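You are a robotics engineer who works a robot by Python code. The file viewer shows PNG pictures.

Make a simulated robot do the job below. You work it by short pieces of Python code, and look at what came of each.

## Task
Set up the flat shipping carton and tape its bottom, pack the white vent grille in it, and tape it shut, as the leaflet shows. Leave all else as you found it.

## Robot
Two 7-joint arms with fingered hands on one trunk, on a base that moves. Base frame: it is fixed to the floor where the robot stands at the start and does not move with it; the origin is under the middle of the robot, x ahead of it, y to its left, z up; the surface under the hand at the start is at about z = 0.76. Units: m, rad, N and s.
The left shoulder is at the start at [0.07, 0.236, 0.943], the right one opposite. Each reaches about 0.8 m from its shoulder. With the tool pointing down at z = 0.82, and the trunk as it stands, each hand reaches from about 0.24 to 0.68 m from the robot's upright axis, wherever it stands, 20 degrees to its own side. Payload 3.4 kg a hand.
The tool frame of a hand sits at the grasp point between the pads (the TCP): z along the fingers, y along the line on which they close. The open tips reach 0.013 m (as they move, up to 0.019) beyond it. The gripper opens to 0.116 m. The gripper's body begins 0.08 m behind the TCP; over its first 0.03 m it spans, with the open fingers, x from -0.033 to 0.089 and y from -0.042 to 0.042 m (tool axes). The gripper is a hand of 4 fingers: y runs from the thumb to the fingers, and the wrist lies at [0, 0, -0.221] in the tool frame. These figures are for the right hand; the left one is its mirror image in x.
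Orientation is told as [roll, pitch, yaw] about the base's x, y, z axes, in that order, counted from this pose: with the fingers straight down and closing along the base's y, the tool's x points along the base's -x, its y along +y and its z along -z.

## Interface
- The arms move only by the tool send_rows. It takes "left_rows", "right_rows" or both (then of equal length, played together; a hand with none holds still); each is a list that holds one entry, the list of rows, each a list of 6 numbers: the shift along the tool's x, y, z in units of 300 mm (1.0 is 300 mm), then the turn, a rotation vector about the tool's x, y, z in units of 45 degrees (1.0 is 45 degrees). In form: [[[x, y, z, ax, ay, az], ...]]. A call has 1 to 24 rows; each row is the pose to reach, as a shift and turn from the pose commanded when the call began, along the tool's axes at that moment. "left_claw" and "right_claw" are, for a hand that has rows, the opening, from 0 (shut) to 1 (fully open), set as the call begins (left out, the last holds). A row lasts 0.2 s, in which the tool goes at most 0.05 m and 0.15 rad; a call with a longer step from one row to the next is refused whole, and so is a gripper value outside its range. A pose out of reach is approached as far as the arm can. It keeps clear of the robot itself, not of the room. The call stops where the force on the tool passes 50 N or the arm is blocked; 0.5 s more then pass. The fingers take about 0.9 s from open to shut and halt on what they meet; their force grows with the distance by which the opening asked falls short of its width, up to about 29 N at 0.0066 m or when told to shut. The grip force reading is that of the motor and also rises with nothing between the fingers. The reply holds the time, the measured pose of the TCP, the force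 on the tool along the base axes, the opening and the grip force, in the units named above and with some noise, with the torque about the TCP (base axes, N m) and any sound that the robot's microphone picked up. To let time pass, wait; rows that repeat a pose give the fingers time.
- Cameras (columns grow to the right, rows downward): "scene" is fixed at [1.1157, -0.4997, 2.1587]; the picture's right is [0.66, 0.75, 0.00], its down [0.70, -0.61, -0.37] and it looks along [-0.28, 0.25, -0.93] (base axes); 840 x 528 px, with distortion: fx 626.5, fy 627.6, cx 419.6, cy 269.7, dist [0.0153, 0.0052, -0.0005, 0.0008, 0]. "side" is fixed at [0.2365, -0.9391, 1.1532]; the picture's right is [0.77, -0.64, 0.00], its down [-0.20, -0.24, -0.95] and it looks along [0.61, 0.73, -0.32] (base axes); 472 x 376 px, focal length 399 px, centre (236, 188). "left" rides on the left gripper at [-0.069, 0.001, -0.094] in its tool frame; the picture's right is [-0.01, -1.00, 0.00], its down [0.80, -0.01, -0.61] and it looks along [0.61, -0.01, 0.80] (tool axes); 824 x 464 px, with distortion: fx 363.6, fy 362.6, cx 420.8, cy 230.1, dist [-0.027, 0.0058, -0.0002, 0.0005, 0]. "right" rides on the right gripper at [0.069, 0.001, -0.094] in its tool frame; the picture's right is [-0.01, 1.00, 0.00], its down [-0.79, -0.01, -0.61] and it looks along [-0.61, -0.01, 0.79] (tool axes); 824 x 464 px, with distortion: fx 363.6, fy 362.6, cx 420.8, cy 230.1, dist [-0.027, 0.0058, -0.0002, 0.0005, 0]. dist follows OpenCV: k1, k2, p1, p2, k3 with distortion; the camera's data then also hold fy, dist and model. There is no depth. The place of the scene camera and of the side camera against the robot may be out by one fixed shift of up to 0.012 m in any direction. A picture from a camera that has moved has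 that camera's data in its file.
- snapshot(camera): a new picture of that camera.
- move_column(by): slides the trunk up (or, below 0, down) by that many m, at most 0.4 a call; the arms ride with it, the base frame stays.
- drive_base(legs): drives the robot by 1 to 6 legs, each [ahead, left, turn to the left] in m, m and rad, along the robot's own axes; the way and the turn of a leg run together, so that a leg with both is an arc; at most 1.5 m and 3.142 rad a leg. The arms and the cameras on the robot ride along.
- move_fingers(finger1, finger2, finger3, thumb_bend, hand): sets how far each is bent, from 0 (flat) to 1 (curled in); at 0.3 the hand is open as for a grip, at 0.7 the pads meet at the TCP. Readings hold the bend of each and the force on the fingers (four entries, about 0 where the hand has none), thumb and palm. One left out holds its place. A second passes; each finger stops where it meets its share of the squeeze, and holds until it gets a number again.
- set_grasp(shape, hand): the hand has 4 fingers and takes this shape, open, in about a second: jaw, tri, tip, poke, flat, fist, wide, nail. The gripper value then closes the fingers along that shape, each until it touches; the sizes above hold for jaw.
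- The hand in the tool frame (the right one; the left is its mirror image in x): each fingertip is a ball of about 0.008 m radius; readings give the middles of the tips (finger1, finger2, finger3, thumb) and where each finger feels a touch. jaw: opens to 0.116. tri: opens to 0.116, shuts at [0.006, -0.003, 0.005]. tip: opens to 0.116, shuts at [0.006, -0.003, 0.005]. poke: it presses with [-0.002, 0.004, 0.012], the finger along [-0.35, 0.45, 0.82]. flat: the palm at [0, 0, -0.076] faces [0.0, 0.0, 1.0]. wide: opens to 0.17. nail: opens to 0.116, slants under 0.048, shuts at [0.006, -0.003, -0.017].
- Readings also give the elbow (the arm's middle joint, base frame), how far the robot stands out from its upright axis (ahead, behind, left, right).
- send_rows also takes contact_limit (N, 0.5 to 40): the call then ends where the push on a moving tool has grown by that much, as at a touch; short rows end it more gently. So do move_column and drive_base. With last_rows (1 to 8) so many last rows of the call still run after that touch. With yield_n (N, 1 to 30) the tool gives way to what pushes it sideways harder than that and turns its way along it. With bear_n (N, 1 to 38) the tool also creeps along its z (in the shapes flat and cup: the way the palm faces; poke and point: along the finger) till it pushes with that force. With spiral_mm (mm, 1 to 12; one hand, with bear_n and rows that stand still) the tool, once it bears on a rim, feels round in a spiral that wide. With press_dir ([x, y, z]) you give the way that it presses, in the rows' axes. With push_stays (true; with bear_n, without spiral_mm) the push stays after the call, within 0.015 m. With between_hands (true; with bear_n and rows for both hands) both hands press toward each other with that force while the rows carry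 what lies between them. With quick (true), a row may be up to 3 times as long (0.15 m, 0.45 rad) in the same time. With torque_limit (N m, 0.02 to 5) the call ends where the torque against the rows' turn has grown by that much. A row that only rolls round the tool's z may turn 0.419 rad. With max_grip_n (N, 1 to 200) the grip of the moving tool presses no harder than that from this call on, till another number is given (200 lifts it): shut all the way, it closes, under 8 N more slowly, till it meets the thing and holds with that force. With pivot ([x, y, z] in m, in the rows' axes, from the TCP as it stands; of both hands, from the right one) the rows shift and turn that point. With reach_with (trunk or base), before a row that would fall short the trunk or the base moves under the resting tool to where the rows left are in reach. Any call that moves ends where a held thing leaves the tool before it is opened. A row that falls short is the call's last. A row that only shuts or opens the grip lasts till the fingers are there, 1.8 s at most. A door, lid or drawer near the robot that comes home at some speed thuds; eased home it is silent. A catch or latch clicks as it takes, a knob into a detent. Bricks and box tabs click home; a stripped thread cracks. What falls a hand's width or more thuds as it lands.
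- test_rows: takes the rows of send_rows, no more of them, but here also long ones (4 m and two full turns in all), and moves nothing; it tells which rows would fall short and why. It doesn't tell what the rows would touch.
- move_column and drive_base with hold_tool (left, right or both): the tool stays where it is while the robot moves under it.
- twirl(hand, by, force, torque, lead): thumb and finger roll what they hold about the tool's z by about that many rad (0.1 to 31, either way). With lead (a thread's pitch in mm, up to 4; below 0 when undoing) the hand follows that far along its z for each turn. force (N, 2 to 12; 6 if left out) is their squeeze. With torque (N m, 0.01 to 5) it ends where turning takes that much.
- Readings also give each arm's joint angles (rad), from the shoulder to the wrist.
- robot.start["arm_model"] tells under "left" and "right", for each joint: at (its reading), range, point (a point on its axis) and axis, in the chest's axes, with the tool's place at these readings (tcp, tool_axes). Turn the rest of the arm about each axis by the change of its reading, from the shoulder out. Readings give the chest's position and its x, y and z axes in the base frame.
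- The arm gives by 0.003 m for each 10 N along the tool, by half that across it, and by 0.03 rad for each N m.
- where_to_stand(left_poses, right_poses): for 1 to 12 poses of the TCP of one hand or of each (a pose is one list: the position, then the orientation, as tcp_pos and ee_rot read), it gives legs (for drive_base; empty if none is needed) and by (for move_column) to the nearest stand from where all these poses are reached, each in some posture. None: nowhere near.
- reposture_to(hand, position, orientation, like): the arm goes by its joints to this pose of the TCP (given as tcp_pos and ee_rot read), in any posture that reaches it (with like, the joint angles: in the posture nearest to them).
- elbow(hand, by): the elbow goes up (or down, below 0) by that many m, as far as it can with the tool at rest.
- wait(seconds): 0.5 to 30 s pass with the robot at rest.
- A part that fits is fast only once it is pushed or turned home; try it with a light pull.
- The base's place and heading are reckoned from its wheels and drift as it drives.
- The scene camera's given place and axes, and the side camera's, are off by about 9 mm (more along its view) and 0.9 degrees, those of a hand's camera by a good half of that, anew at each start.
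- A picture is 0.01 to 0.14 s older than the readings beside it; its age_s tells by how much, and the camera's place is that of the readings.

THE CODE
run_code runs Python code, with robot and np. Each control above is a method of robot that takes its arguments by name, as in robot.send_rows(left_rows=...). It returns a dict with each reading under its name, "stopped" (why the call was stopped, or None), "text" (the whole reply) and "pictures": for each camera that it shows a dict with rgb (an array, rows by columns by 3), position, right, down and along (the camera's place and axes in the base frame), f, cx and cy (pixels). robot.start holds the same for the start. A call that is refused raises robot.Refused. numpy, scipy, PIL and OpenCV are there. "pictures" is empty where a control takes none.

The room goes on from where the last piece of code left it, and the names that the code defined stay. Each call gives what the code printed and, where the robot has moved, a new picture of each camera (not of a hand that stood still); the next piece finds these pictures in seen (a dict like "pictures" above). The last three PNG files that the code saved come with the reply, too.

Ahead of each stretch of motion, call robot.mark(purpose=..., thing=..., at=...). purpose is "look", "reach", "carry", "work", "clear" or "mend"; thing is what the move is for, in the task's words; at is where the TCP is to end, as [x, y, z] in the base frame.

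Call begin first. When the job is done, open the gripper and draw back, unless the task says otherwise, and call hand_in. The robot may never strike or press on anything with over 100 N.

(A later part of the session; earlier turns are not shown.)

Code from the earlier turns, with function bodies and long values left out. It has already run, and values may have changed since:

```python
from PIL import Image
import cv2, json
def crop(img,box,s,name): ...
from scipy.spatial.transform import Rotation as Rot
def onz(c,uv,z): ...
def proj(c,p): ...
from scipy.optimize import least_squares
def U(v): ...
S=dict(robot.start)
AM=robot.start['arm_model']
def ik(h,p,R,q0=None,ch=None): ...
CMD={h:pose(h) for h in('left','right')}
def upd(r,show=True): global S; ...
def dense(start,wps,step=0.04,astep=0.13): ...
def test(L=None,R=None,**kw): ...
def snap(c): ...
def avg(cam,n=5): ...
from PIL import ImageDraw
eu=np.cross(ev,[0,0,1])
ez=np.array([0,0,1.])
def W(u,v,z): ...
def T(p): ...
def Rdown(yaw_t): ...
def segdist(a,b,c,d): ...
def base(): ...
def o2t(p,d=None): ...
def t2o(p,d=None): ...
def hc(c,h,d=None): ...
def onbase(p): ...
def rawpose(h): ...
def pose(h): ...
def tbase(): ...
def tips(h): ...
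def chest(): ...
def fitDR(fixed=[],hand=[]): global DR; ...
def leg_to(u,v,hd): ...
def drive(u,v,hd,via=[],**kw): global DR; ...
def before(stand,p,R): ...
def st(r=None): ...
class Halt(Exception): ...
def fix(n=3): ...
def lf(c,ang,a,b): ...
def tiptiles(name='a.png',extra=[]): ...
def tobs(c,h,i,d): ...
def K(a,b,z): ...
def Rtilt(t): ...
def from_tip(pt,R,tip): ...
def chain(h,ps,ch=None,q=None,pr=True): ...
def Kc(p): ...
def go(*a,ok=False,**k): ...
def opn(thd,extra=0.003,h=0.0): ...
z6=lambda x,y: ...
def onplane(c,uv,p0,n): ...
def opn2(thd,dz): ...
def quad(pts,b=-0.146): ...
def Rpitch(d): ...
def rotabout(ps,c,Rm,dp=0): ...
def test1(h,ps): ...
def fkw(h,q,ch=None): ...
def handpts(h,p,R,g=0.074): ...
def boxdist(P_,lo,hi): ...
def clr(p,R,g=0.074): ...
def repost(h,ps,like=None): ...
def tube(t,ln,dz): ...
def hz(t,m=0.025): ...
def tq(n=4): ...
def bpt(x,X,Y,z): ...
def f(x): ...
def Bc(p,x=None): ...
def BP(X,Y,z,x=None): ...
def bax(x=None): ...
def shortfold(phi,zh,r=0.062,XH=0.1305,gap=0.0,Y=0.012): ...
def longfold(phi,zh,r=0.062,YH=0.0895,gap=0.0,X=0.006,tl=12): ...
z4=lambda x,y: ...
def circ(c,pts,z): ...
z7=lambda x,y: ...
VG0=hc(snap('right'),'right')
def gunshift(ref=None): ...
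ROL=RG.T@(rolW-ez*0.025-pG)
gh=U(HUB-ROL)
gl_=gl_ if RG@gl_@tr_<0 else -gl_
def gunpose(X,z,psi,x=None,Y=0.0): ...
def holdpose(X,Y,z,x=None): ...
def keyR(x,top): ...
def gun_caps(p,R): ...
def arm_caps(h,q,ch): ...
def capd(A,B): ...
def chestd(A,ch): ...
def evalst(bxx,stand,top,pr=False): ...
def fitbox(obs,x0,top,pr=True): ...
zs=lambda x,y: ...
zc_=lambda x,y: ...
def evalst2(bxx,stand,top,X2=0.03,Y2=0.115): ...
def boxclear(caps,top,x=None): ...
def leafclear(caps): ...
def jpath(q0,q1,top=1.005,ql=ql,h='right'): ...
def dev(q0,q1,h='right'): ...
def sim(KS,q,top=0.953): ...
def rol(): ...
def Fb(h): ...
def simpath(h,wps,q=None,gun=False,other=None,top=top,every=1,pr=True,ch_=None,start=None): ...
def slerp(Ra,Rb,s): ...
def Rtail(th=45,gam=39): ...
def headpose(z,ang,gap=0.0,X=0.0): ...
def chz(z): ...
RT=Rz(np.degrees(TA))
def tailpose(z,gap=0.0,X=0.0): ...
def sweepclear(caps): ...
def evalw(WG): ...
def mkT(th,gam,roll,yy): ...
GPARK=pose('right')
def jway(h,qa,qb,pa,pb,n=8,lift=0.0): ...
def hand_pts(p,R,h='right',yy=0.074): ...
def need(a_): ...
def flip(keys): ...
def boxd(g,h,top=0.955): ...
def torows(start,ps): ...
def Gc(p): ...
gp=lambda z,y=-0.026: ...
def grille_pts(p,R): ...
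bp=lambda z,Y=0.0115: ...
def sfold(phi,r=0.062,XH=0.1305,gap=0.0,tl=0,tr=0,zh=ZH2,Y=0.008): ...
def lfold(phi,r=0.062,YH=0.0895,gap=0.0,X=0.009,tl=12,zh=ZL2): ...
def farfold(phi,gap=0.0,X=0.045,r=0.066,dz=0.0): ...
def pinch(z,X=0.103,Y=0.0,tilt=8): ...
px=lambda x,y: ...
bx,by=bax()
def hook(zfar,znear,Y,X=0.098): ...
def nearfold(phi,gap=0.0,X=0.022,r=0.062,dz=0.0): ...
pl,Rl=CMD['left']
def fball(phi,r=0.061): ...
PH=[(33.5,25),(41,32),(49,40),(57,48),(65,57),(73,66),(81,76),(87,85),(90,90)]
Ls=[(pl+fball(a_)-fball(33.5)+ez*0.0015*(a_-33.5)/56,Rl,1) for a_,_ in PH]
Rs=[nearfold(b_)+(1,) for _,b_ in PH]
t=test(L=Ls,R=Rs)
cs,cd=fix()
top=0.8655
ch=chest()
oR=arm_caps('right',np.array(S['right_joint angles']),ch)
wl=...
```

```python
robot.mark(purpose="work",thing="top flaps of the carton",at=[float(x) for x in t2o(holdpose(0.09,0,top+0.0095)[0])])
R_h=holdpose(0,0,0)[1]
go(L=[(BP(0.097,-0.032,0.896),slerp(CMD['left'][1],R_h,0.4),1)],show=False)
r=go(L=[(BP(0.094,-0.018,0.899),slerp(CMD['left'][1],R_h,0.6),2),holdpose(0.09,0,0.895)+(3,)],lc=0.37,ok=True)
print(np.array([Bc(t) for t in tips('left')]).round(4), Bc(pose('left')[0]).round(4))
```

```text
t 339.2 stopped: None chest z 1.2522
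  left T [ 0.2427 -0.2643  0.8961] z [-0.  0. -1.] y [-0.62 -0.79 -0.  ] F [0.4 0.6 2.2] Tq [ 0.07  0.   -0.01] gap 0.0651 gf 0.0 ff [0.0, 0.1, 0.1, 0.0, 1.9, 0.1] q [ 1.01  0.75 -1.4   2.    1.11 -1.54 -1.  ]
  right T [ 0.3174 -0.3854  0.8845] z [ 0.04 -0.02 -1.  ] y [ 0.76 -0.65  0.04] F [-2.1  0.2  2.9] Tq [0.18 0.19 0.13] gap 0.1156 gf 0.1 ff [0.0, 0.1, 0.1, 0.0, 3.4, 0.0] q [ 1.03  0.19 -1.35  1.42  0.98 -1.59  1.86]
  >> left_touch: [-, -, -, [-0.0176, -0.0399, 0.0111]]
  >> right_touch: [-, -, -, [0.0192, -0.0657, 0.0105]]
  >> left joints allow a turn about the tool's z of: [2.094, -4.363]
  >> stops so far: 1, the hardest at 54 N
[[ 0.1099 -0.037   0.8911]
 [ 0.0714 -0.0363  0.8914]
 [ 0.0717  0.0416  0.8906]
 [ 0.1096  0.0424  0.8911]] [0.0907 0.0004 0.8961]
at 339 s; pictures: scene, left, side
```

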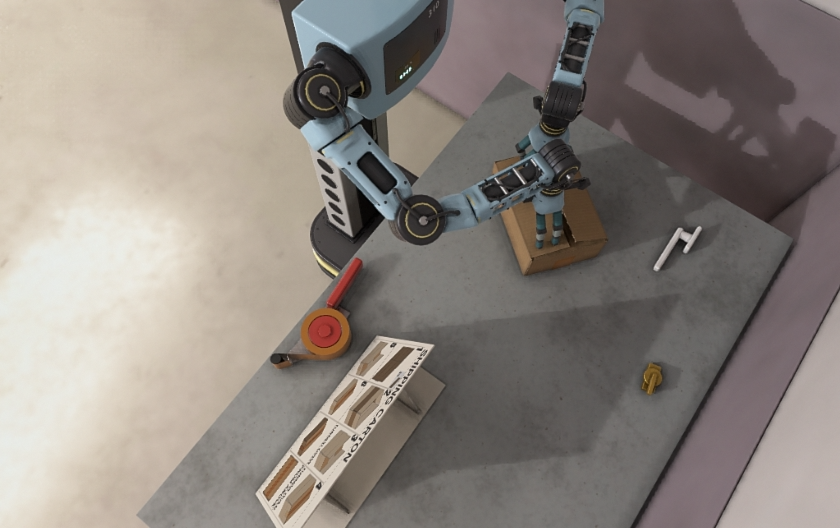

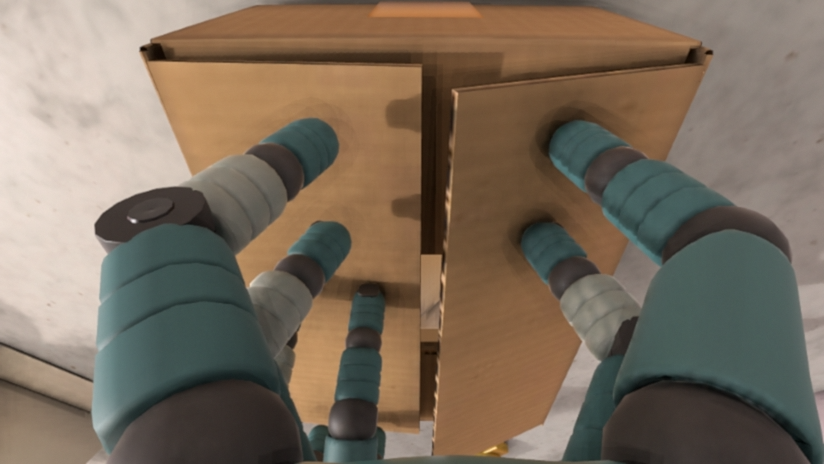

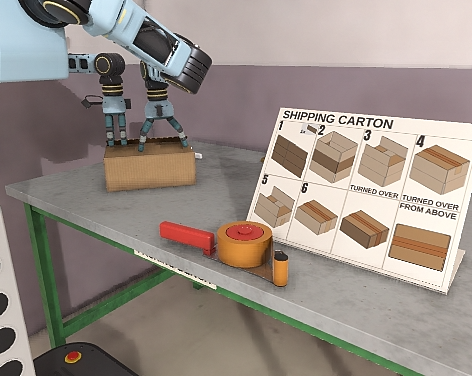

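```python
r=go(L=[holdpose(0.09,0,top+0.018)+(2,),holdpose(0.09,0,top+0.0095)+(2,)],ok=True)
print(np.array([Bc(t) for t in tips('left')]).round(4), Bc(pose('left')[0]).round(4))
oL=arm_caps('left',np.array(S['left_joint angles']),chest())
Rg=GPARK[1]; R_c=CMD['right'][1]
wr=[(W(0.315,-0.40,0.92),R_c),(W(0.22,-0.58,0.95),slerp(R_c,Rg,0.45)),(W(0.10,-0.78,0.93),slerp(R_c,Rg,0.95)),(GPARK[0]+ez*0.075,Rg),(GPARK[0],Rg)]
o=simpath('right',wr,other=oL,top=top)
```

```text
t 340.6 stopped: None chest z 1.2536
  left T [ 0.2422 -0.2642  0.8789] z [-0.  0. -1.] y [-0.62 -0.79  0.  ] F [-0.9  0.8 11. ] Tq [ 0.06 -0.04  0.01] gap 0.061 gf 0.1 ff [2.4, 2.0, 3.6, 0.1, 2.6, 0.1] q [ 0.99  0.73 -1.42  1.97  1.08 -1.51 -1.01]
  right T [ 0.3174 -0.3863  0.8826] z [ 0.04 -0.03 -1.  ] y [ 0.75 -0.66  0.05] F [ 0.1 -0.  -0.7] Tq [0.01 0.01 0.02] gap 0.1151 gf 0.0 ff [0.1, 0.1, 0.0, 0.1, 0.3, 0.0] q [ 1.03  0.19 -1.35  1.41  0.97 -1.59  1.87]
  >> left_touch: [[-0.0172, 0.0426, 0.0131], [0.0209, 0.0431, 0.0123], [0.0204, -0.0424, 0.0135], [-0.0178, -0.0411, 0.013]]
  >> left joints allow a turn about the tool's z of: [2.094, -4.538]
  >> stops so far: 1, the hardest at 54 N
[[ 0.1103 -0.0387  0.8742]
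 [ 0.0719 -0.039   0.8736]
 [ 0.0716  0.0401  0.8754]
 [ 0.1091  0.038   0.8742]] [0.0911 0.0002 0.8789]
0 [ 0.316 -0.393  0.901] [ 1.04  0.22 -1.33  1.46  1.   -1.63  1.87] 0.0 leaf/box/chest/other [0.169 0.04  0.264 0.027]
1 [ 0.315 -0.4    0.92 ] [ 1.07  0.25 -1.31  1.51  1.02 -1.67  1.88] 0.0 leaf/box/chest/other [0.166 0.059 0.259 0.035]
2 [ 0.299 -0.43   0.925] [ 1.05  0.37 -1.3   1.67  1.05 -1.69  1.86] 0.0 leaf/box/chest/other [0.154 0.064 0.242 0.055]
3 [ 0.283 -0.46   0.93 ] [ 1.03  0.5  -1.29  1.81  1.07 -1.69  1.83] 0.0 leaf/box/chest/other [0.153 0.076 0.224 0.08 ]
4 [ 0.267 -0.49   0.935] [ 1.01  0.62 -1.27  1.93  1.1  -1.69  1.79] 0.0 leaf/box/chest/other [0.16  0.097 0.207 0.109]
5 [ 0.252 -0.52   0.94 ] [ 0.99  0.75 -1.25  2.04  1.12 -1.68  1.74] 0.0 leaf/box/chest/other [0.174 0.119 0.19  0.134]
6 [ 0.236 -0.55   0.945] [ 0.97  0.88 -1.23  2.14  1.16 -1.66  1.67] 0.0 leaf/box/chest/other [0.183 0.144 0.172 0.159]
7 [ 0.22 -0.58  0.95] [ 0.96  1.02 -1.21  2.23  1.19 -1.62  1.59] 0.0 leaf/box/chest/other [0.162 0.171 0.156 0.186]
8 [ 0.2   -0.613  0.947] [ 0.92  1.19 -1.21  2.31  1.21 -1.55  1.49] 0.0 leaf/box/chest/other [0.134 0.199 0.143 0.218]
9 [ 0.18  -0.647  0.943] [ 0.89  1.36 -1.21  2.38  1.23 -1.45  1.36] 0.0 leaf/box/chest/other [0.111 0.229 0.14  0.251]
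10 [ 0.16 -0.68  0.94] [ 0.86  1.54 -1.24  2.42  1.25 -1.34  1.22] 0.0 leaf/box/chest/other [0.094 0.257 0.147 0.281]
11 [ 0.14  -0.713  0.937] [ 0.84  1.7  -1.27  2.44  1.28 -1.23  1.06] 0.0 leaf/box/chest/other [0.087 0.288 0.162 0.314]
12 [ 0.12  -0.747  0.933] [ 0.83  1.85 -1.32  2.44  1.31 -1.12  0.88] 0.0 leaf/box/chest/other [0.083 0.32  0.173 0.348]
13 [ 0.1  -0.78  0.93] [ 0.81  1.98 -1.38  2.42  1.36 -1.02  0.69] 0.0 leaf/box/chest/other [0.089 0.355 0.182 0.383]
14 [ 0.093 -0.81   0.91 ] [ 0.79  2.   -1.44  2.33  1.36 -0.93  0.57] 0.0 leaf/box/chest/other [0.085 0.373 0.205 0.409]
15 [ 0.085 -0.84   0.891] [ 0.77  1.99 -1.5   2.23  1.38 -0.85  0.46] 0.0 leaf/box/chest/other [0.085 0.394 0.231 0.437]
16 [ 0.078 -0.87   0.871] [ 0.75  1.97 -1.56  2.11  1.43 -0.78  0.33] 0.0 leaf/box/chest/other [0.081 0.416 0.259 0.465]
17 [ 0.078 -0.87   0.833] [ 0.72  1.86 -1.61  2.03  1.36 -0.7   0.39] 0.0 leaf/box/chest/other [0.06  0.409 0.271 0.464]
18 [ 0.078 -0.87   0.796] [ 0.69  1.75 -1.66  1.93  1.3  -0.63  0.44] 0.0 leaf/box/chest/other [0.049 0.405 0.287 0.464]
at 341 s; pictures: scene, left, side
```

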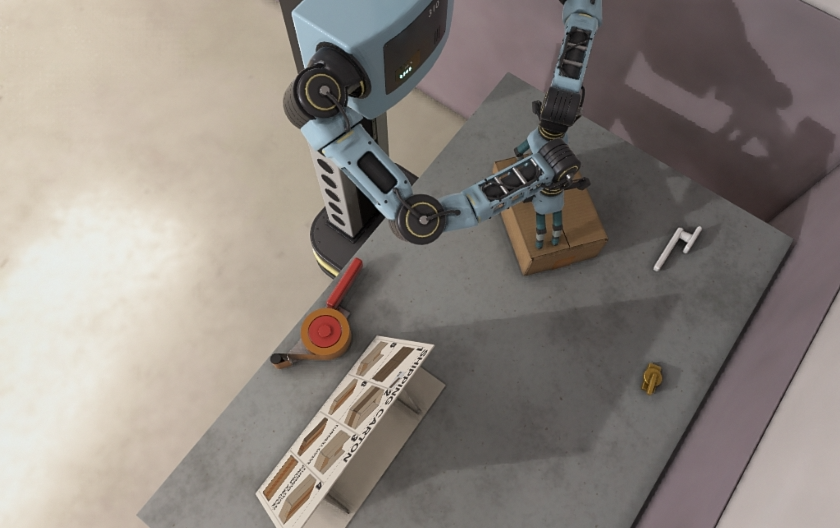

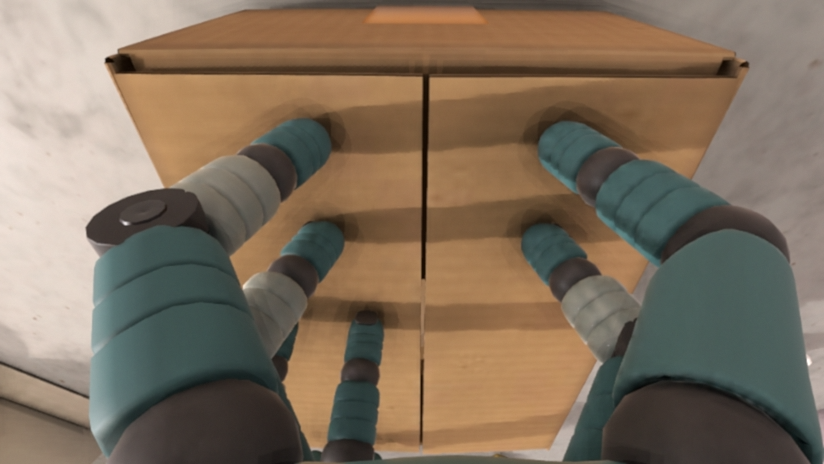

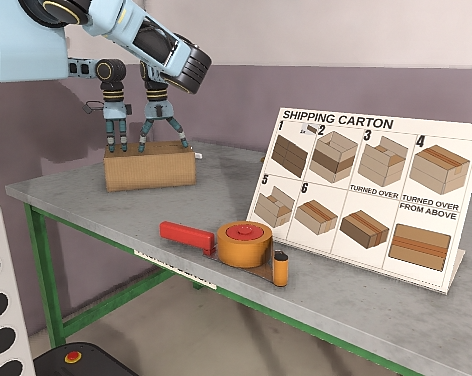

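```python
print(AM['right']['range'])
LCAM=avg('left',4)
wr=[(W(0.315,-0.40,0.915),R_c),(W(0.23,-0.60,0.92),slerp(R_c,Rg,0.45)),(W(0.115,-0.78,0.90),slerp(R_c,Rg,0.95)),(GPARK[0]+ez*0.07,Rg)]
o=simpath('right',wr,other=oL,top=top,every=3)
t=test(R=wr)
if 'every row' in t['text']:
    robot.mark(purpose="reach",thing="tape gun",at=[float(x) for x in t2o(GPARK[0])])
    r=go(R=wr,rc=0.76,step=0.045)
```

```text
[[-1.15192, 2.96706], [-0.40143, 2.56563], [-2.56563, 2.56563], [0.03491, 2.51327], [-2.86234, 2.86234], [-2.00713, 2.00713], [-3.00197, 3.00197]]
0 [ 0.315 -0.4    0.915] [ 1.06  0.25 -1.31  1.51  1.02 -1.66  1.88] 0.0 leaf/box/chest/other [0.166 0.054 0.26  0.035]
3 [ 0.272 -0.5    0.917] [ 0.99  0.64 -1.29  1.9   1.07 -1.64  1.75] 0.0 leaf/box/chest/other [0.163 0.085 0.217 0.114]
6 [ 0.23 -0.6   0.92] [ 0.92  1.06 -1.25  2.16  1.15 -1.53  1.51] 0.0 leaf/box/chest/other [0.138 0.163 0.177 0.205]
9 [ 0.172 -0.69   0.91 ] [ 0.83  1.49 -1.29  2.32  1.19 -1.28  1.18] 0.0 leaf/box/chest/other [0.074 0.24  0.172 0.281]
12 [ 0.115 -0.78   0.9  ] [ 0.77  1.86 -1.4   2.33  1.28 -0.99  0.73] 0.0 leaf/box/chest/other [0.061 0.334 0.195 0.373]
15 [ 0.078 -0.87   0.866] [ 0.72  1.95 -1.54  2.1   1.42 -0.76  0.34] 0.0 leaf/box/chest/other [0.078 0.415 0.261 0.465]
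every row is in reach
right fingertips at the last pose, as now bent (base frame): [[0.776, -0.377, 0.862], [0.781, -0.415, 0.862], [0.649, -0.429, 0.861], [0.647, -0.391, 0.861]]
t 344.8 stopped: None chest z 1.2587
  left T [ 0.2427 -0.2661  0.8785] z [-0.01  0.   -1.  ] y [-0.62 -0.79  0.  ] F [-0.4  3.2  8.9] Tq [-0.05 -0.02 -0.01] gap 0.0627 gf 0.1 ff [0.0, 4.5, 1.2, 0.0, 2.4, 0.0] q [ 0.98  0.73 -1.43  1.95  1.07 -1.5  -1.02]
  right T [ 0.0805 -0.8722  0.8669] z [ 0. -0. -1.] y [ 0.99 -0.13  0.  ] F [-0.  -0.2  0. ] Tq [0.   0.   0.02] gap 0.1269 gf 0.1 ff [0.0, 0.0, 0.1, 0.1, 0.0, 0.0] q [ 0.71  1.94 -1.54  2.1   1.4  -0.74  0.36]
  >> left_touch: [-, [0.0196, 0.0426, 0.013], [0.0216, -0.0426, 0.0125], [-0.0185, -0.0427, 0.0128]]
  >> right joints allow a turn about the tool's z of: [2.618, -3.316]
  >> stops so far: 1, the hardest at 54 N
at 345 s; pictures: scene, right, side
```

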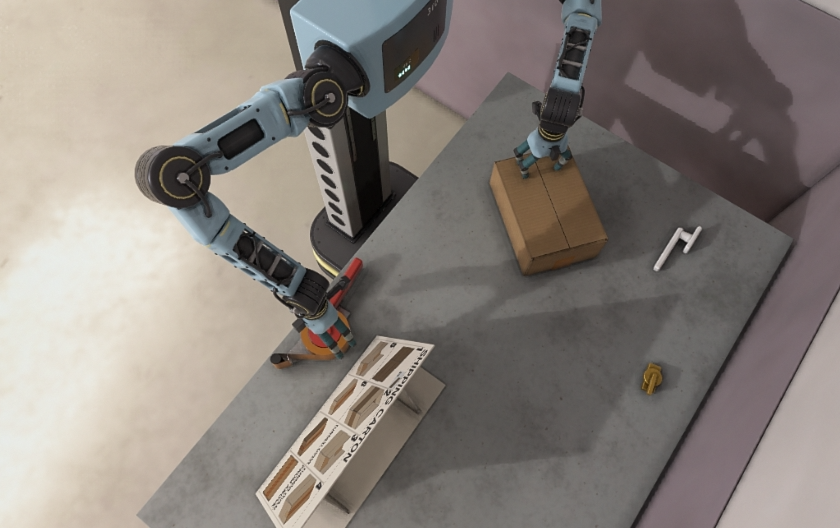

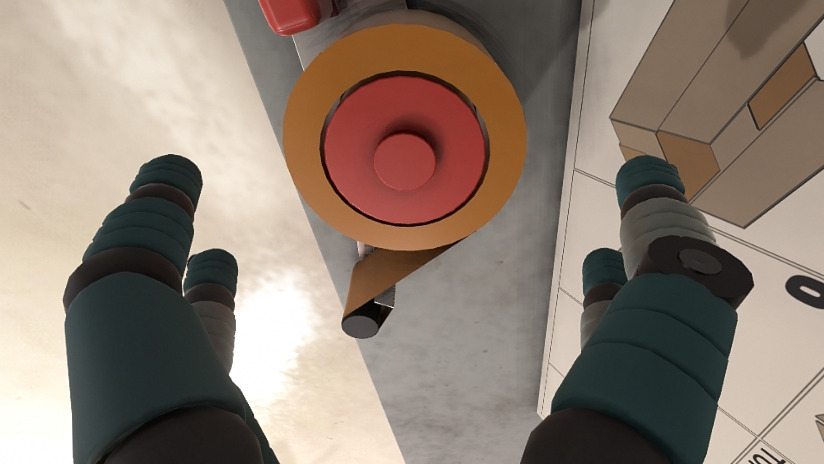

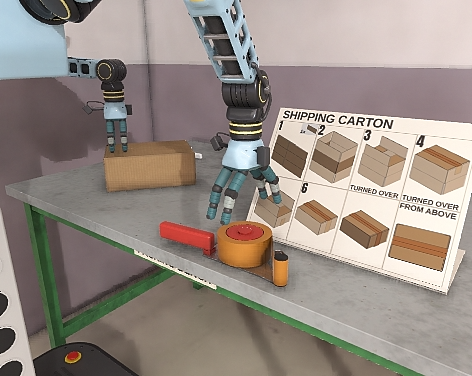

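```python
c1=hc(avg('right',4),'right')
print(ROL,gh,gl_)
p,R=GPARK
hub=p+R@(ROL+gh*0.1237); print('hub expected',T(hub),'roller',T(p+R@ROL))
for z in(0.815,0.82,0.825,0.83,0.835): print(z,proj(c1,np.r_[hub[:2],z]).round(1),proj(c1,np.r_[(p+R@ROL)[:2],z]).round(1))
Image.fromarray(np.vstack([VG0['rgb'],c1['rgb']])).save('a.png')
```

```text
[-0.1196 -0.0314  0.0074] [ 0.9654  0.2607 -0.0012] [ 0.2607 -0.9654  0.    ]
hub expected [ 0.0786 -0.8707  0.7887] roller [ 0.0304 -0.9847  0.7888]
0.815 [409.3 160.6] [362.8 328.3]
0.82 [409.1 165.8] [361.9 334.7]
0.825 [408.8 171.3] [360.9 341.3]
0.83 [408.6 177. ] [359.9 348.2]
0.835 [408.3 183.1] [358.9 355.3]
at 345 s; pictures: a.png
```

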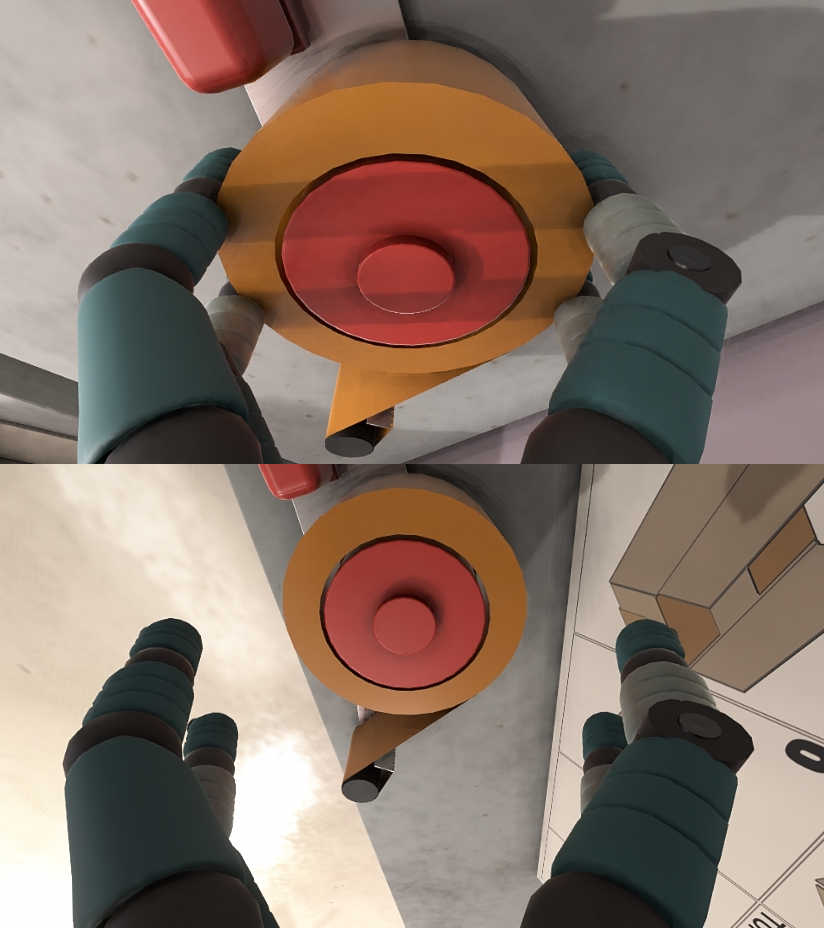

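```python
def redcont(img,seed):
    a=img.astype(float); m=((a[...,0]>70)&(a[...,1]<0.5*a[...,0])&(a[...,2]>0.72*a[...,1])).astype(np.uint8)
    m=cv2.morphologyEx(m,cv2.MORPH_OPEN,np.ones((3,3)))
    cn,_=cv2.findContours(m,cv2.RETR_EXTERNAL,cv2.CHAIN_APPROX_NONE)
    c=[k for k in cn if cv2.pointPolygonTest(k,seed,False)>0][0]; return c[:,0,:].astype(float)
p1,R1=pose('right')
def tocam(c,p,R,pn,Rn):
    d=dict(c); M=Rn@R.T; d['position']=pn+M@(c['position']-p)
    for k in('right','down','along'): d[k]=M@c[k]
    return d
c0=tocam(c1,p1,R1,*GPARK)   # camera as it would sit at GPARK
k0=redcont(VG0['rgb'],(406,220)); k1=redcont(c1['rgb'],(404,120))
def circ(c,k,z):
    Q=np.array([T(onz(c,uv,z))[:2] for uv in k[::4]])
    f=lambda x:np.linalg.norm(Q-x[:2],axis=1)-x[2]
    r=least_squares(f,np.r_[Q.mean(0),0.03],loss='soft_l1',f_scale=0.0005); return r.x.round(4),np.abs(r.fun).mean().round(5)
for z in(0.808,0.812,0.816,0.82): print(z,circ(c0,k0,z),circ(c1,k1,z),'roller',T(onz(c0,(349,443),z)),T(onz(c1,(360,326),z)))
```

```text
0.808 (array([ 0.0752, -0.8756,  0.0384]), np.float64(0.00014)) (array([ 0.0761, -0.8728,  0.037 ]), np.float64(0.00031)) roller [ 0.0238 -0.9976  0.808 ] [ 0.0262 -0.9908  0.808 ]
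0.812 (array([ 0.0759, -0.8718,  0.0366]), np.float64(0.00014)) (array([ 0.0766, -0.8709,  0.036 ]), np.float64(0.00031)) roller [ 0.027 -0.988  0.812] [ 0.0279 -0.9859  0.812 ]
0.816 (array([ 0.0766, -0.868 ,  0.0348]), np.float64(0.00013)) (array([ 0.077 , -0.869 ,  0.0351]), np.float64(0.0003)) roller [ 0.0302 -0.9784  0.816 ] [ 0.0296 -0.9809  0.816 ]
0.82 (array([ 0.0774, -0.8643,  0.0329]), np.float64(0.00012)) (array([ 0.0774, -0.867 ,  0.0341]), np.float64(0.00029)) roller [ 0.0334 -0.9688  0.82  ] [ 0.0313 -0.9759  0.82  ]
at 345 s; pictures: none, as the robot has not moved
```

```python
r=go(R=[(GPARK[0]+ez*0.02+eu*0.0,Rg,2),(GPARK[0],Rg,2)],show=False)
print(T(pose('right')[0]),S['right_contact_force'],S['right_finger forces'])
assert np.linalg.norm(S['right_contact_force'])<4
r=go(R=[(GPARK[0],Rg,1)],rc=0.0)
gunshift()
```

```text
[ 0.0794 -0.8706  0.7966] [1.3, 0.4, 0.1] [0.0, 0.1, 0.1, 0.0, 0.1, 0.0]
t 347.4 stopped: None chest z 1.2587
  left T [ 0.243  -0.2658  0.8784] z [-0. -0. -1.] y [-0.62 -0.79  0.  ] F [-1.5  0.4  8.1] Tq [-0.02 -0.08  0.01] gap 0.0627 gf 0.1 ff [1.2, 2.7, 3.5, 0.0, 0.4, 0.1] q [ 0.98  0.73 -1.43  1.95  1.07 -1.49 -1.02]
  right T [ 0.0795 -0.8707  0.7965] z [ 0. -0. -1.] y [ 0.99 -0.13  0.  ] F [-0.3 -0.4  0.2] Tq [0.01 0.07 0.01] gap 0.1103 gf 0.2 ff [0.4, 0.5, 0.6, 0.0, 0.4, 0.0] q [ 0.64  1.74 -1.63  1.92  1.28 -0.61  0.46]
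  >> left_mean force: [-0.18, 0.99, 7.49]
  >> left_touch: [[-0.0174, 0.0433, 0.0128], [0.0184, 0.0458, 0.0122], [0.0197, -0.0441, 0.0132], [-0.0238, -0.0439, 0.0132]]
  >> right_mean force: [-0.5, 0.02, 0.07]
  >> right_touch: [[0.0165, 0.0479, -0.0165], [-0.017, 0.0475, -0.0167], [-0.017, -0.0514, -0.0185], -]
  >> right joints allow a turn about the tool's z of: [2.443, -3.491]
  >> stops so far: 1, the hardest at 54 N
gun shift px [(-6, -5, 0.77), (-5, -4, 0.71)]
at 347 s; pictures: scene, right, side
```

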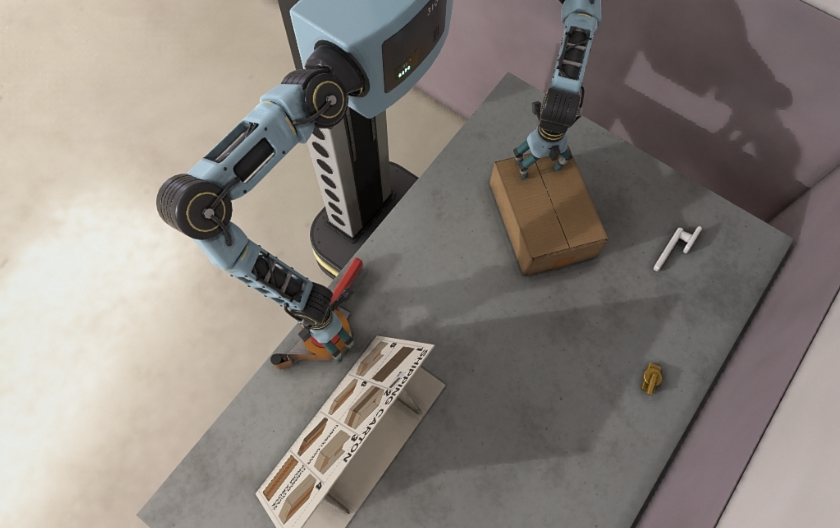

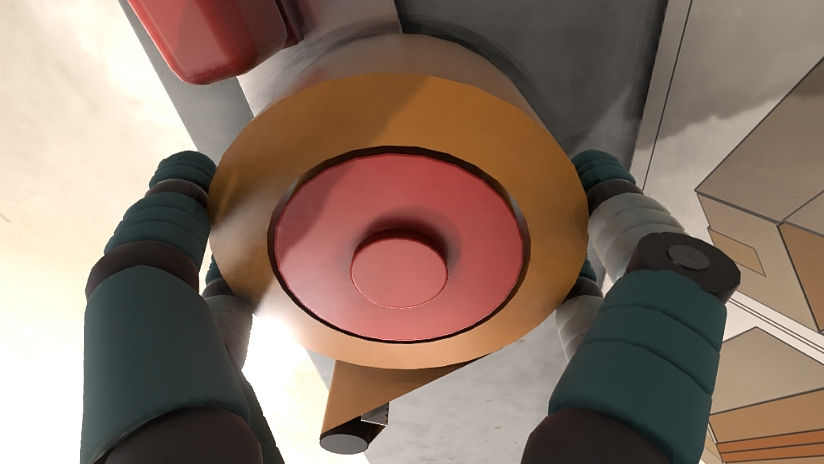

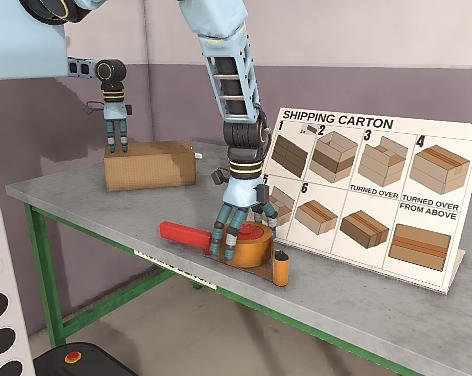

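```python
r=upd(robot.wait(seconds=0.8))
gunshift()
Image.fromarray(np.vstack([VG0['rgb'],snap('right')['rgb']])).save('a.png')
```

```text
t 348.2 stopped: None chest z 1.2588
  left T [ 0.2431 -0.2664  0.8788] z [-0.01  0.   -1.  ] y [-0.62 -0.79  0.  ] F [-0.2 -1.1  8.4] Tq [ 0.01 -0.02 -0.1 ] gap 0.0628 gf 0.1 ff [0.7, 3.3, 0.1, 0.0, 4.3, 0.1] q [ 0.98  0.73 -1.43  1.95  1.07 -1.49 -1.02]
  right T [ 0.0789 -0.8706  0.7966] z [ 0. -0. -1.] y [ 0.99 -0.13  0.  ] F [-1.6  0.7  0.9] Tq [-0.01 -0.02  0.01] gap 0.1046 gf 29.2 ff [36.7, 37.6, 37.7, 0.1, 38.1, 0.0] q [ 0.64  1.74 -1.63  1.92  1.28 -0.61  0.46]
  >> left_mean force: [-0.41, -0.11, 7.7]
  >> left_touch: [[-0.0159, 0.0427, 0.0135], [0.0204, 0.0415, 0.0144], -, [-0.0157, -0.0438, 0.0128]]
  >> right_mean force: [-0.55, 0.0, 0.46]
  >> right_touch: [[0.0169, 0.0484, -0.0159], [-0.0178, 0.049, -0.016], [-0.0172, -0.0507, -0.0171], [0.0186, -0.0515, -0.018]]
  >> stops so far: 1, the hardest at 54 N
gun shift px [(-2, -5, 0.77), (-4, -3, 0.72)]
at 348 s; pictures: scene, right, side, a.png
```

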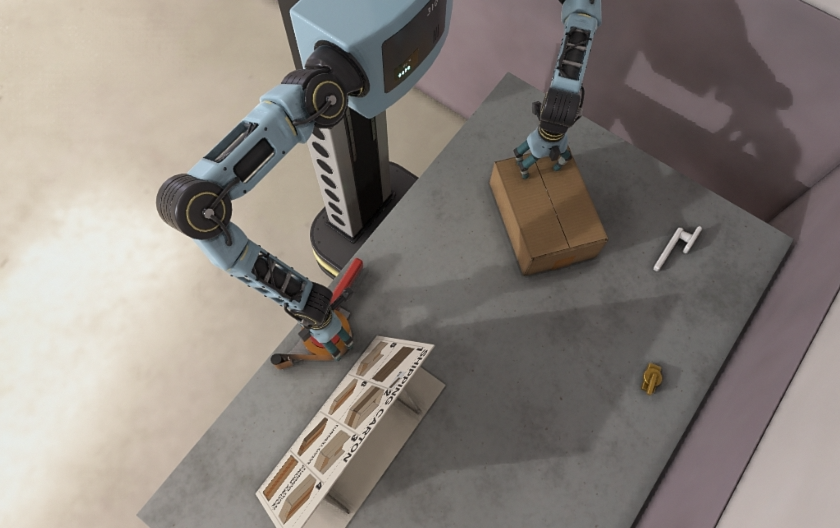

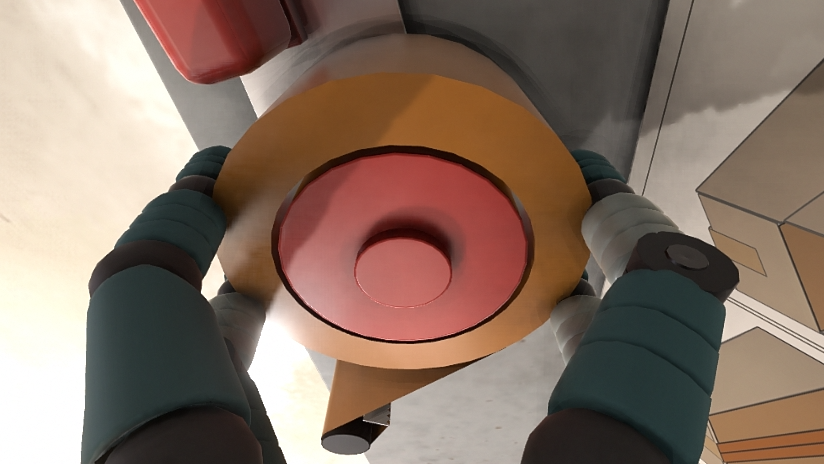

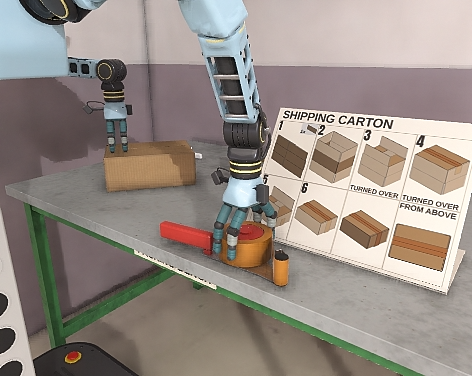

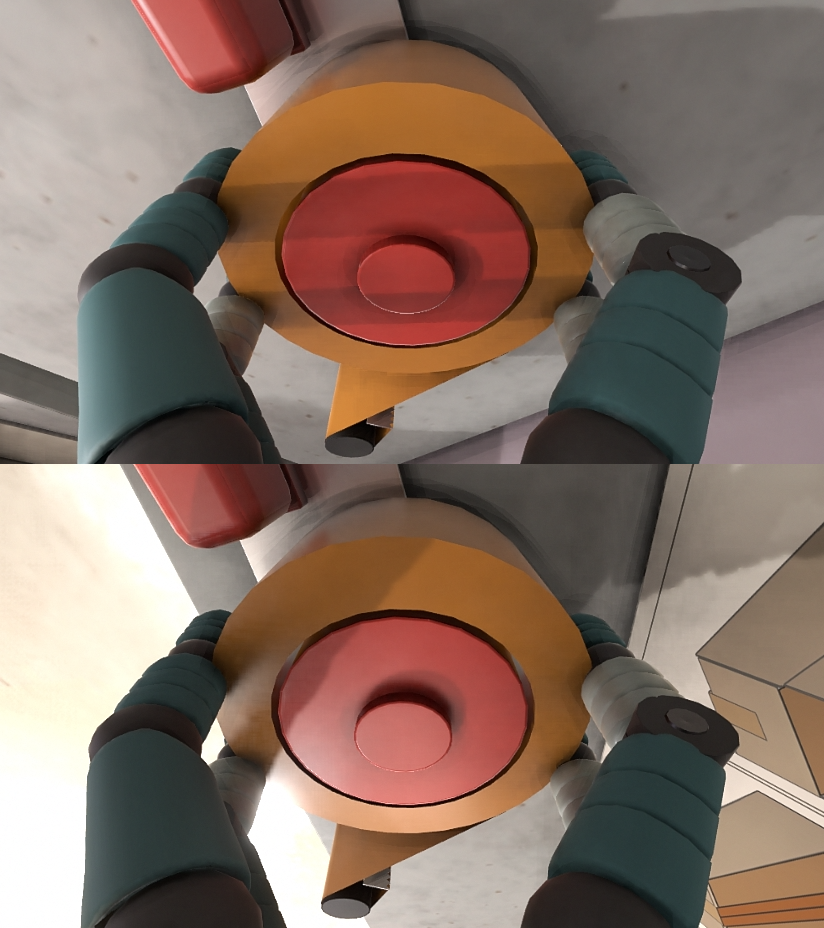

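```python
VG2=avg('right',3)
cs,cd=fix(4)
cl=hc(avg('left',4),'left')
# seam: darkest column per row in left camera
g=cv2.cvtColor(cl['rgb'],cv2.COLOR_RGB2GRAY).astype(float)
for v in(85,120,160,200,240,270,380,410,440):
    row=g[v-2:v+3,405:445].mean(0); bg=np.median(row); w=np.clip(bg-row-10,0,None); u=405+(w*np.arange(40)).sum()/max(w.sum(),1e-6)
    print(v,round(u,1),Bc(onz(cl,(u,v),top)).round(4))
def ov(c,s,box,name):
    im=Image.fromarray(c['rgb']).crop(box); im=im.resize((int(im.width*s),int(im.height*s)),Image.LANCZOS); d=ImageDraw.Draw(im)
    for X in(-0.1315,0.1315):
        for Y in(-0.0925,0,0.0925):
            for z in(top,0.76):
                u,v=proj(c,BP(X,Y,z)); u=(u+.5-box[0])*s; v=(v+.5-box[1])*s; d.line([u-5,v,u+5,v],fill=(0,255,0)); d.line([u,v-5,u,v+5],fill=(0,255,0))
    im.save(name)
ov(cs,6,(475,130,625,290),'a.png'); ov(cd,7,(90,120,215,205),'b.png'); ov(cl,1.4,(0,0,824,464),'c.png')
```

```text
85 430.1 [ 0.1231 -0.0045  0.8655]
120 429.4 [ 0.1127 -0.0045  0.8655]
160 428.8 [ 0.0993 -0.0045  0.8655]
200 428.0 [ 0.0838 -0.0046  0.8655]
240 427.2 [ 0.0657 -0.0046  0.8655]
270 426.7 [ 0.0499 -0.0045  0.8655]
380 424.7 [-0.0333 -0.0046  0.8655]
410 424.1 [-0.0671 -0.0046  0.8655]
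440 423.5 [-0.1089 -0.0046  0.8655]
at 348 s; pictures: a.png, b.png, c.png
```

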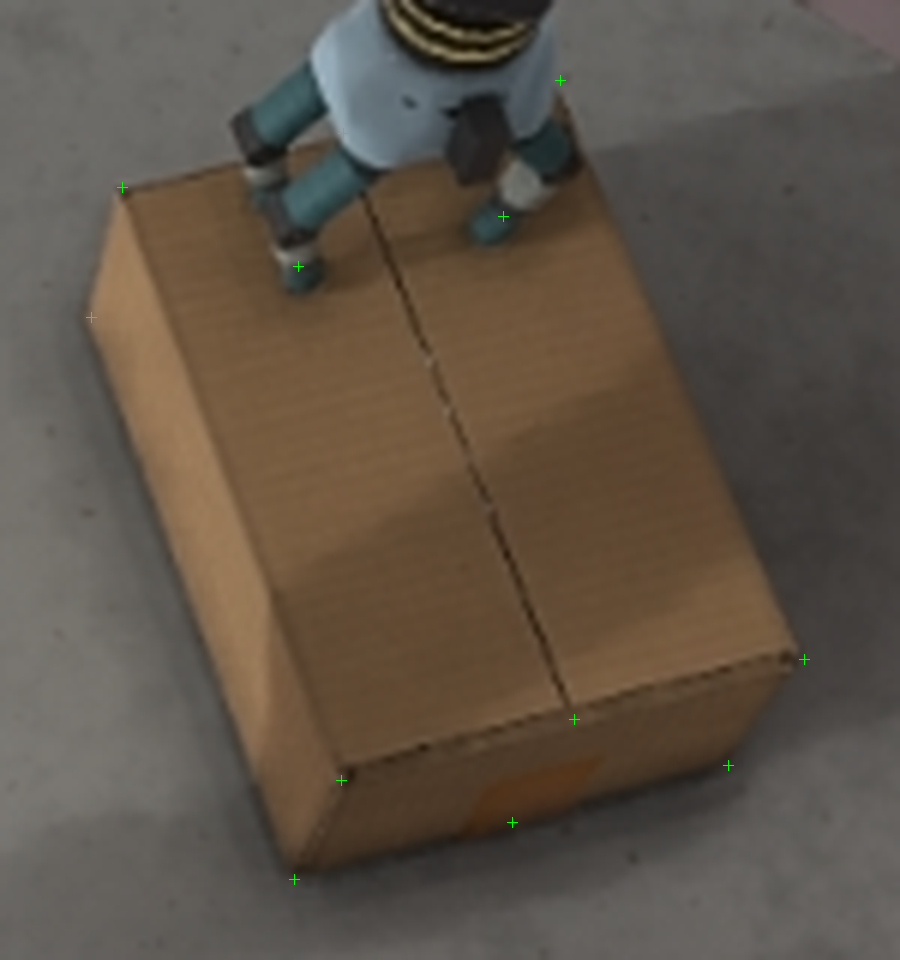

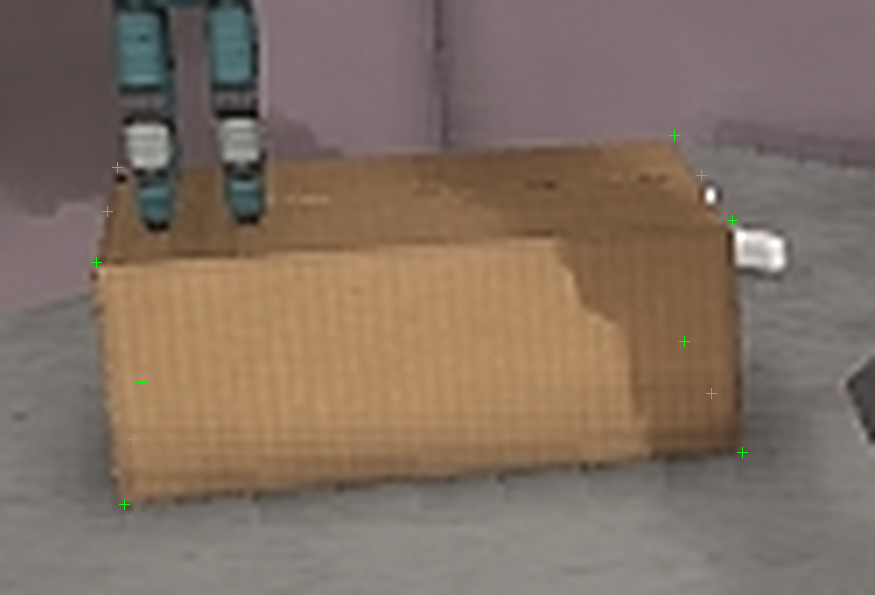

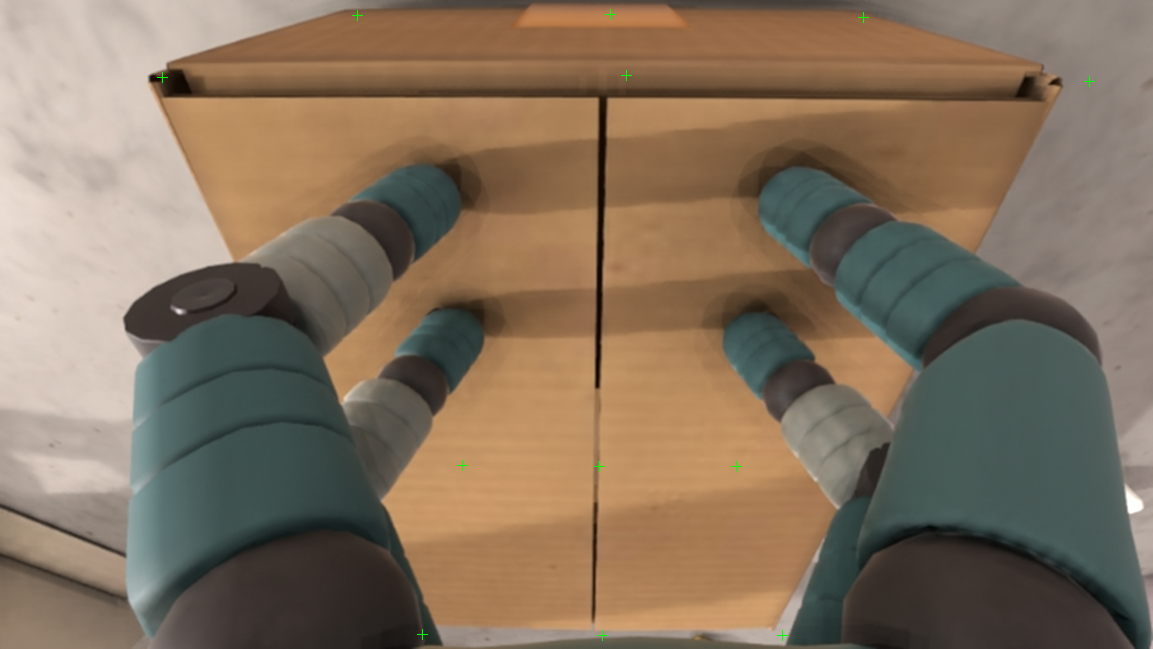

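```python
YS=-0.0015
def tabclear(caps): return min(min(a[2],b[2])-r_-0.76 for a,b,r_ in caps)
def sim2(wps,q=None,other=None,every=1,start=None,ch_=None,pr=True):
    c_=ch_ or chest(); q=np.array(S['right_joint angles'] if q is None else q); worst=np.ones(6)*9
    rg=np.array(AM['right']['range'])
    for i,g in enumerate(dense(start or CMD['right'],wps,0.04,0.13)):
        q,e1,e2=ik('right',*g,q,c_); A=arm_caps('right',q,c_); G=gun_caps(*g)
        d=np.array([leafclear(A+G),boxclear(A[1:]+G[:2],top),chestd(G+A[2:],c_),capd(A[1:]+G,other) if other else 9,tabclear(A+G[:1]),np.minimum(q-rg[:,0],rg[:,1]-q).min()])
        worst=np.minimum(worst,d)
        if pr and i%every==0: print(i,T(g[0]).round(3),q.round(2),round(e1,4),'leaf/box/chest/other/table/jl',d.round(3))
    return q,worst
oL=arm_caps('left',np.array(S['left_joint angles']),chest())
pA,RA=gunpose(-0.185,top,-31,Y=YS); print(T(pA),RT.T@RA)
print('angle',np.degrees(np.linalg.norm(Rot.from_matrix(RA@Rg.T).as_rotvec())))
wr=[(GPARK[0]+ez*0.06,Rg),(W(0.11,-0.80,0.92),Rg),(W(0.20,-0.68,0.98),slerp(Rg,RA,0.12)),(W(0.33,-0.58,1.04),slerp(Rg,RA,0.5)),(W(0.45,-0.51,1.03),slerp(Rg,RA,0.85)),(pA,RA)]
q,w=sim2(wr,other=oL); print(w)
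```

```text
[ 0.5036 -0.4803  0.972 ] [[ 0.2156  0.7575  0.6157]
 [-0.1687 -0.5926  0.788 ]
 [ 0.9618 -0.2738 -0.0011]]
angle 98.89908897777609
0 [ 0.078 -0.87   0.826] [ 0.66  1.82 -1.59  2.    1.32 -0.67  0.43] 0.0 leaf/box/chest/other/table/jl [0.041 0.347 0.24  0.381 0.039 0.509]
1 [ 0.078 -0.87   0.856] [ 0.69  1.91 -1.55  2.08  1.38 -0.73  0.39] 0.0 leaf/box/chest/other/table/jl [0.059 0.347 0.215 0.375 0.069 0.436]
2 [ 0.089 -0.847  0.877] [ 0.71  1.93 -1.49  2.17  1.36 -0.81  0.47] 0.0 leaf/box/chest/other/table/jl [0.06  0.322 0.187 0.346 0.09  0.342]
3 [ 0.099 -0.823  0.899] [ 0.74  1.94 -1.43  2.25  1.35 -0.9   0.54] 0.0 leaf/box/chest/other/table/jl [0.059 0.298 0.16  0.318 0.111 0.259]
4 [ 0.11 -0.8   0.92] [ 0.77  1.93 -1.36  2.33  1.36 -0.99  0.61] 0.0 leaf/box/chest/other/table/jl [0.062 0.275 0.137 0.291 0.133 0.188]
5 [ 0.128 -0.776  0.932] [ 0.8   1.88 -1.31  2.34  1.41 -1.05  0.67] 0.0 leaf/box/chest/other/table/jl [0.056 0.247 0.125 0.26  0.146 0.176]
6 [ 0.146 -0.752  0.944] [ 0.83  1.82 -1.27  2.34  1.45 -1.1   0.72] 0.0 leaf/box/chest/other/table/jl [0.05  0.222 0.122 0.231 0.16  0.172]
7 [ 0.164 -0.728  0.956] [ 0.86  1.74 -1.22  2.34  1.48 -1.15  0.79] 0.0 leaf/box/chest/other/table/jl [0.052 0.201 0.128 0.203 0.174 0.178]
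8 [ 0.182 -0.704  0.968] [ 0.89  1.66 -1.18  2.32  1.5  -1.2   0.85] 0.0 leaf/box/chest/other/table/jl [0.063 0.184 0.14  0.179 0.188 0.192]
9 [ 0.2  -0.68  0.98] [ 0.92  1.57 -1.15  2.3   1.52 -1.24  0.92] 0.0 leaf/box/chest/other/table/jl [0.076 0.173 0.155 0.159 0.201 0.214]
10 [ 0.222 -0.663  0.99 ] [ 0.94  1.54 -1.13  2.25  1.59 -1.19  0.92] 0.0 leaf/box/chest/other/table/jl [0.068 0.177 0.18  0.149 0.216 0.267]
11 [ 0.243 -0.647  1.   ] [ 0.95  1.5  -1.12  2.19  1.66 -1.13  0.92] 0.0 leaf/box/chest/other/table/jl [0.064 0.18  0.191 0.131 0.231 0.32 ]
12 [ 0.265 -0.63   1.01 ] [ 0.95  1.45 -1.11  2.14  1.71 -1.07  0.92] 0.0 leaf/box/chest/other/table/jl [0.069 0.164 0.204 0.116 0.246 0.372]
13 [ 0.287 -0.613  1.02 ] [ 0.95  1.41 -1.09  2.09  1.77 -1.    0.92] 0.0 leaf/box/chest/other/table/jl [0.085 0.152 0.218 0.111 0.26  0.423]
14 [ 0.308 -0.597  1.03 ] [ 0.94  1.36 -1.08  2.04  1.81 -0.93  0.92] 0.0 leaf/box/chest/other/table/jl [0.104 0.142 0.235 0.115 0.267 0.473]
15 [ 0.33 -0.58  1.04] [ 0.93  1.31 -1.07  1.99  1.86 -0.86  0.92] 0.0 leaf/box/chest/other/table/jl [0.121 0.137 0.252 0.126 0.274 0.522]
16 [ 0.354 -0.566  1.038] [ 0.89  1.24 -1.06  1.92  1.91 -0.75  0.87] 0.0 leaf/box/chest/other/table/jl [0.112 0.127 0.274 0.144 0.267 0.595]
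17 [ 0.378 -0.552  1.036] [ 0.84  1.17 -1.04  1.84  1.98 -0.66  0.8 ] 0.0 leaf/box/chest/other/table/jl [0.096 0.121 0.296 0.164 0.26  0.673]
18 [ 0.402 -0.538  1.034] [ 0.78  1.08 -1.    1.75  2.06 -0.59  0.71] 0.0 leaf/box/chest/other/table/jl [0.078 0.119 0.305 0.182 0.253 0.758]
19 [ 0.426 -0.524  1.032] [ 0.72  0.97 -0.94  1.66  2.14 -0.54  0.61] 0.0 leaf/box/chest/other/table/jl [0.063 0.121 0.313 0.198 0.245 0.719]
20 [ 0.45 -0.51  1.03] [ 0.65  0.84 -0.86  1.55  2.22 -0.51  0.48] 0.0 leaf/box/chest/other/table/jl [0.054 0.125 0.321 0.202 0.238 0.643]
21 [ 0.468 -0.5    1.011] [ 0.58  0.7  -0.77  1.41  2.28 -0.54  0.33] 0.0 leaf/box/chest/other/table/jl [0.049 0.113 0.328 0.203 0.214 0.579]
22 [ 0.486 -0.49   0.991] [ 0.55  0.54 -0.68  1.24  2.34 -0.59  0.16] 0.0 leaf/box/chest/other/table/jl [0.058 0.103 0.336 0.207 0.19  0.519]
23 [ 0.504 -0.48   0.972] [ 0.56  0.38 -0.59  1.03  2.41 -0.68 -0.02] 0.0 leaf/box/chest/other/table/jl [0.073 0.096 0.348 0.216 0.162 0.457]
[0.0411 0.0957 0.122  0.111  0.0385 0.1724]
at 348 s; pictures: none, as the robot has not moved
```

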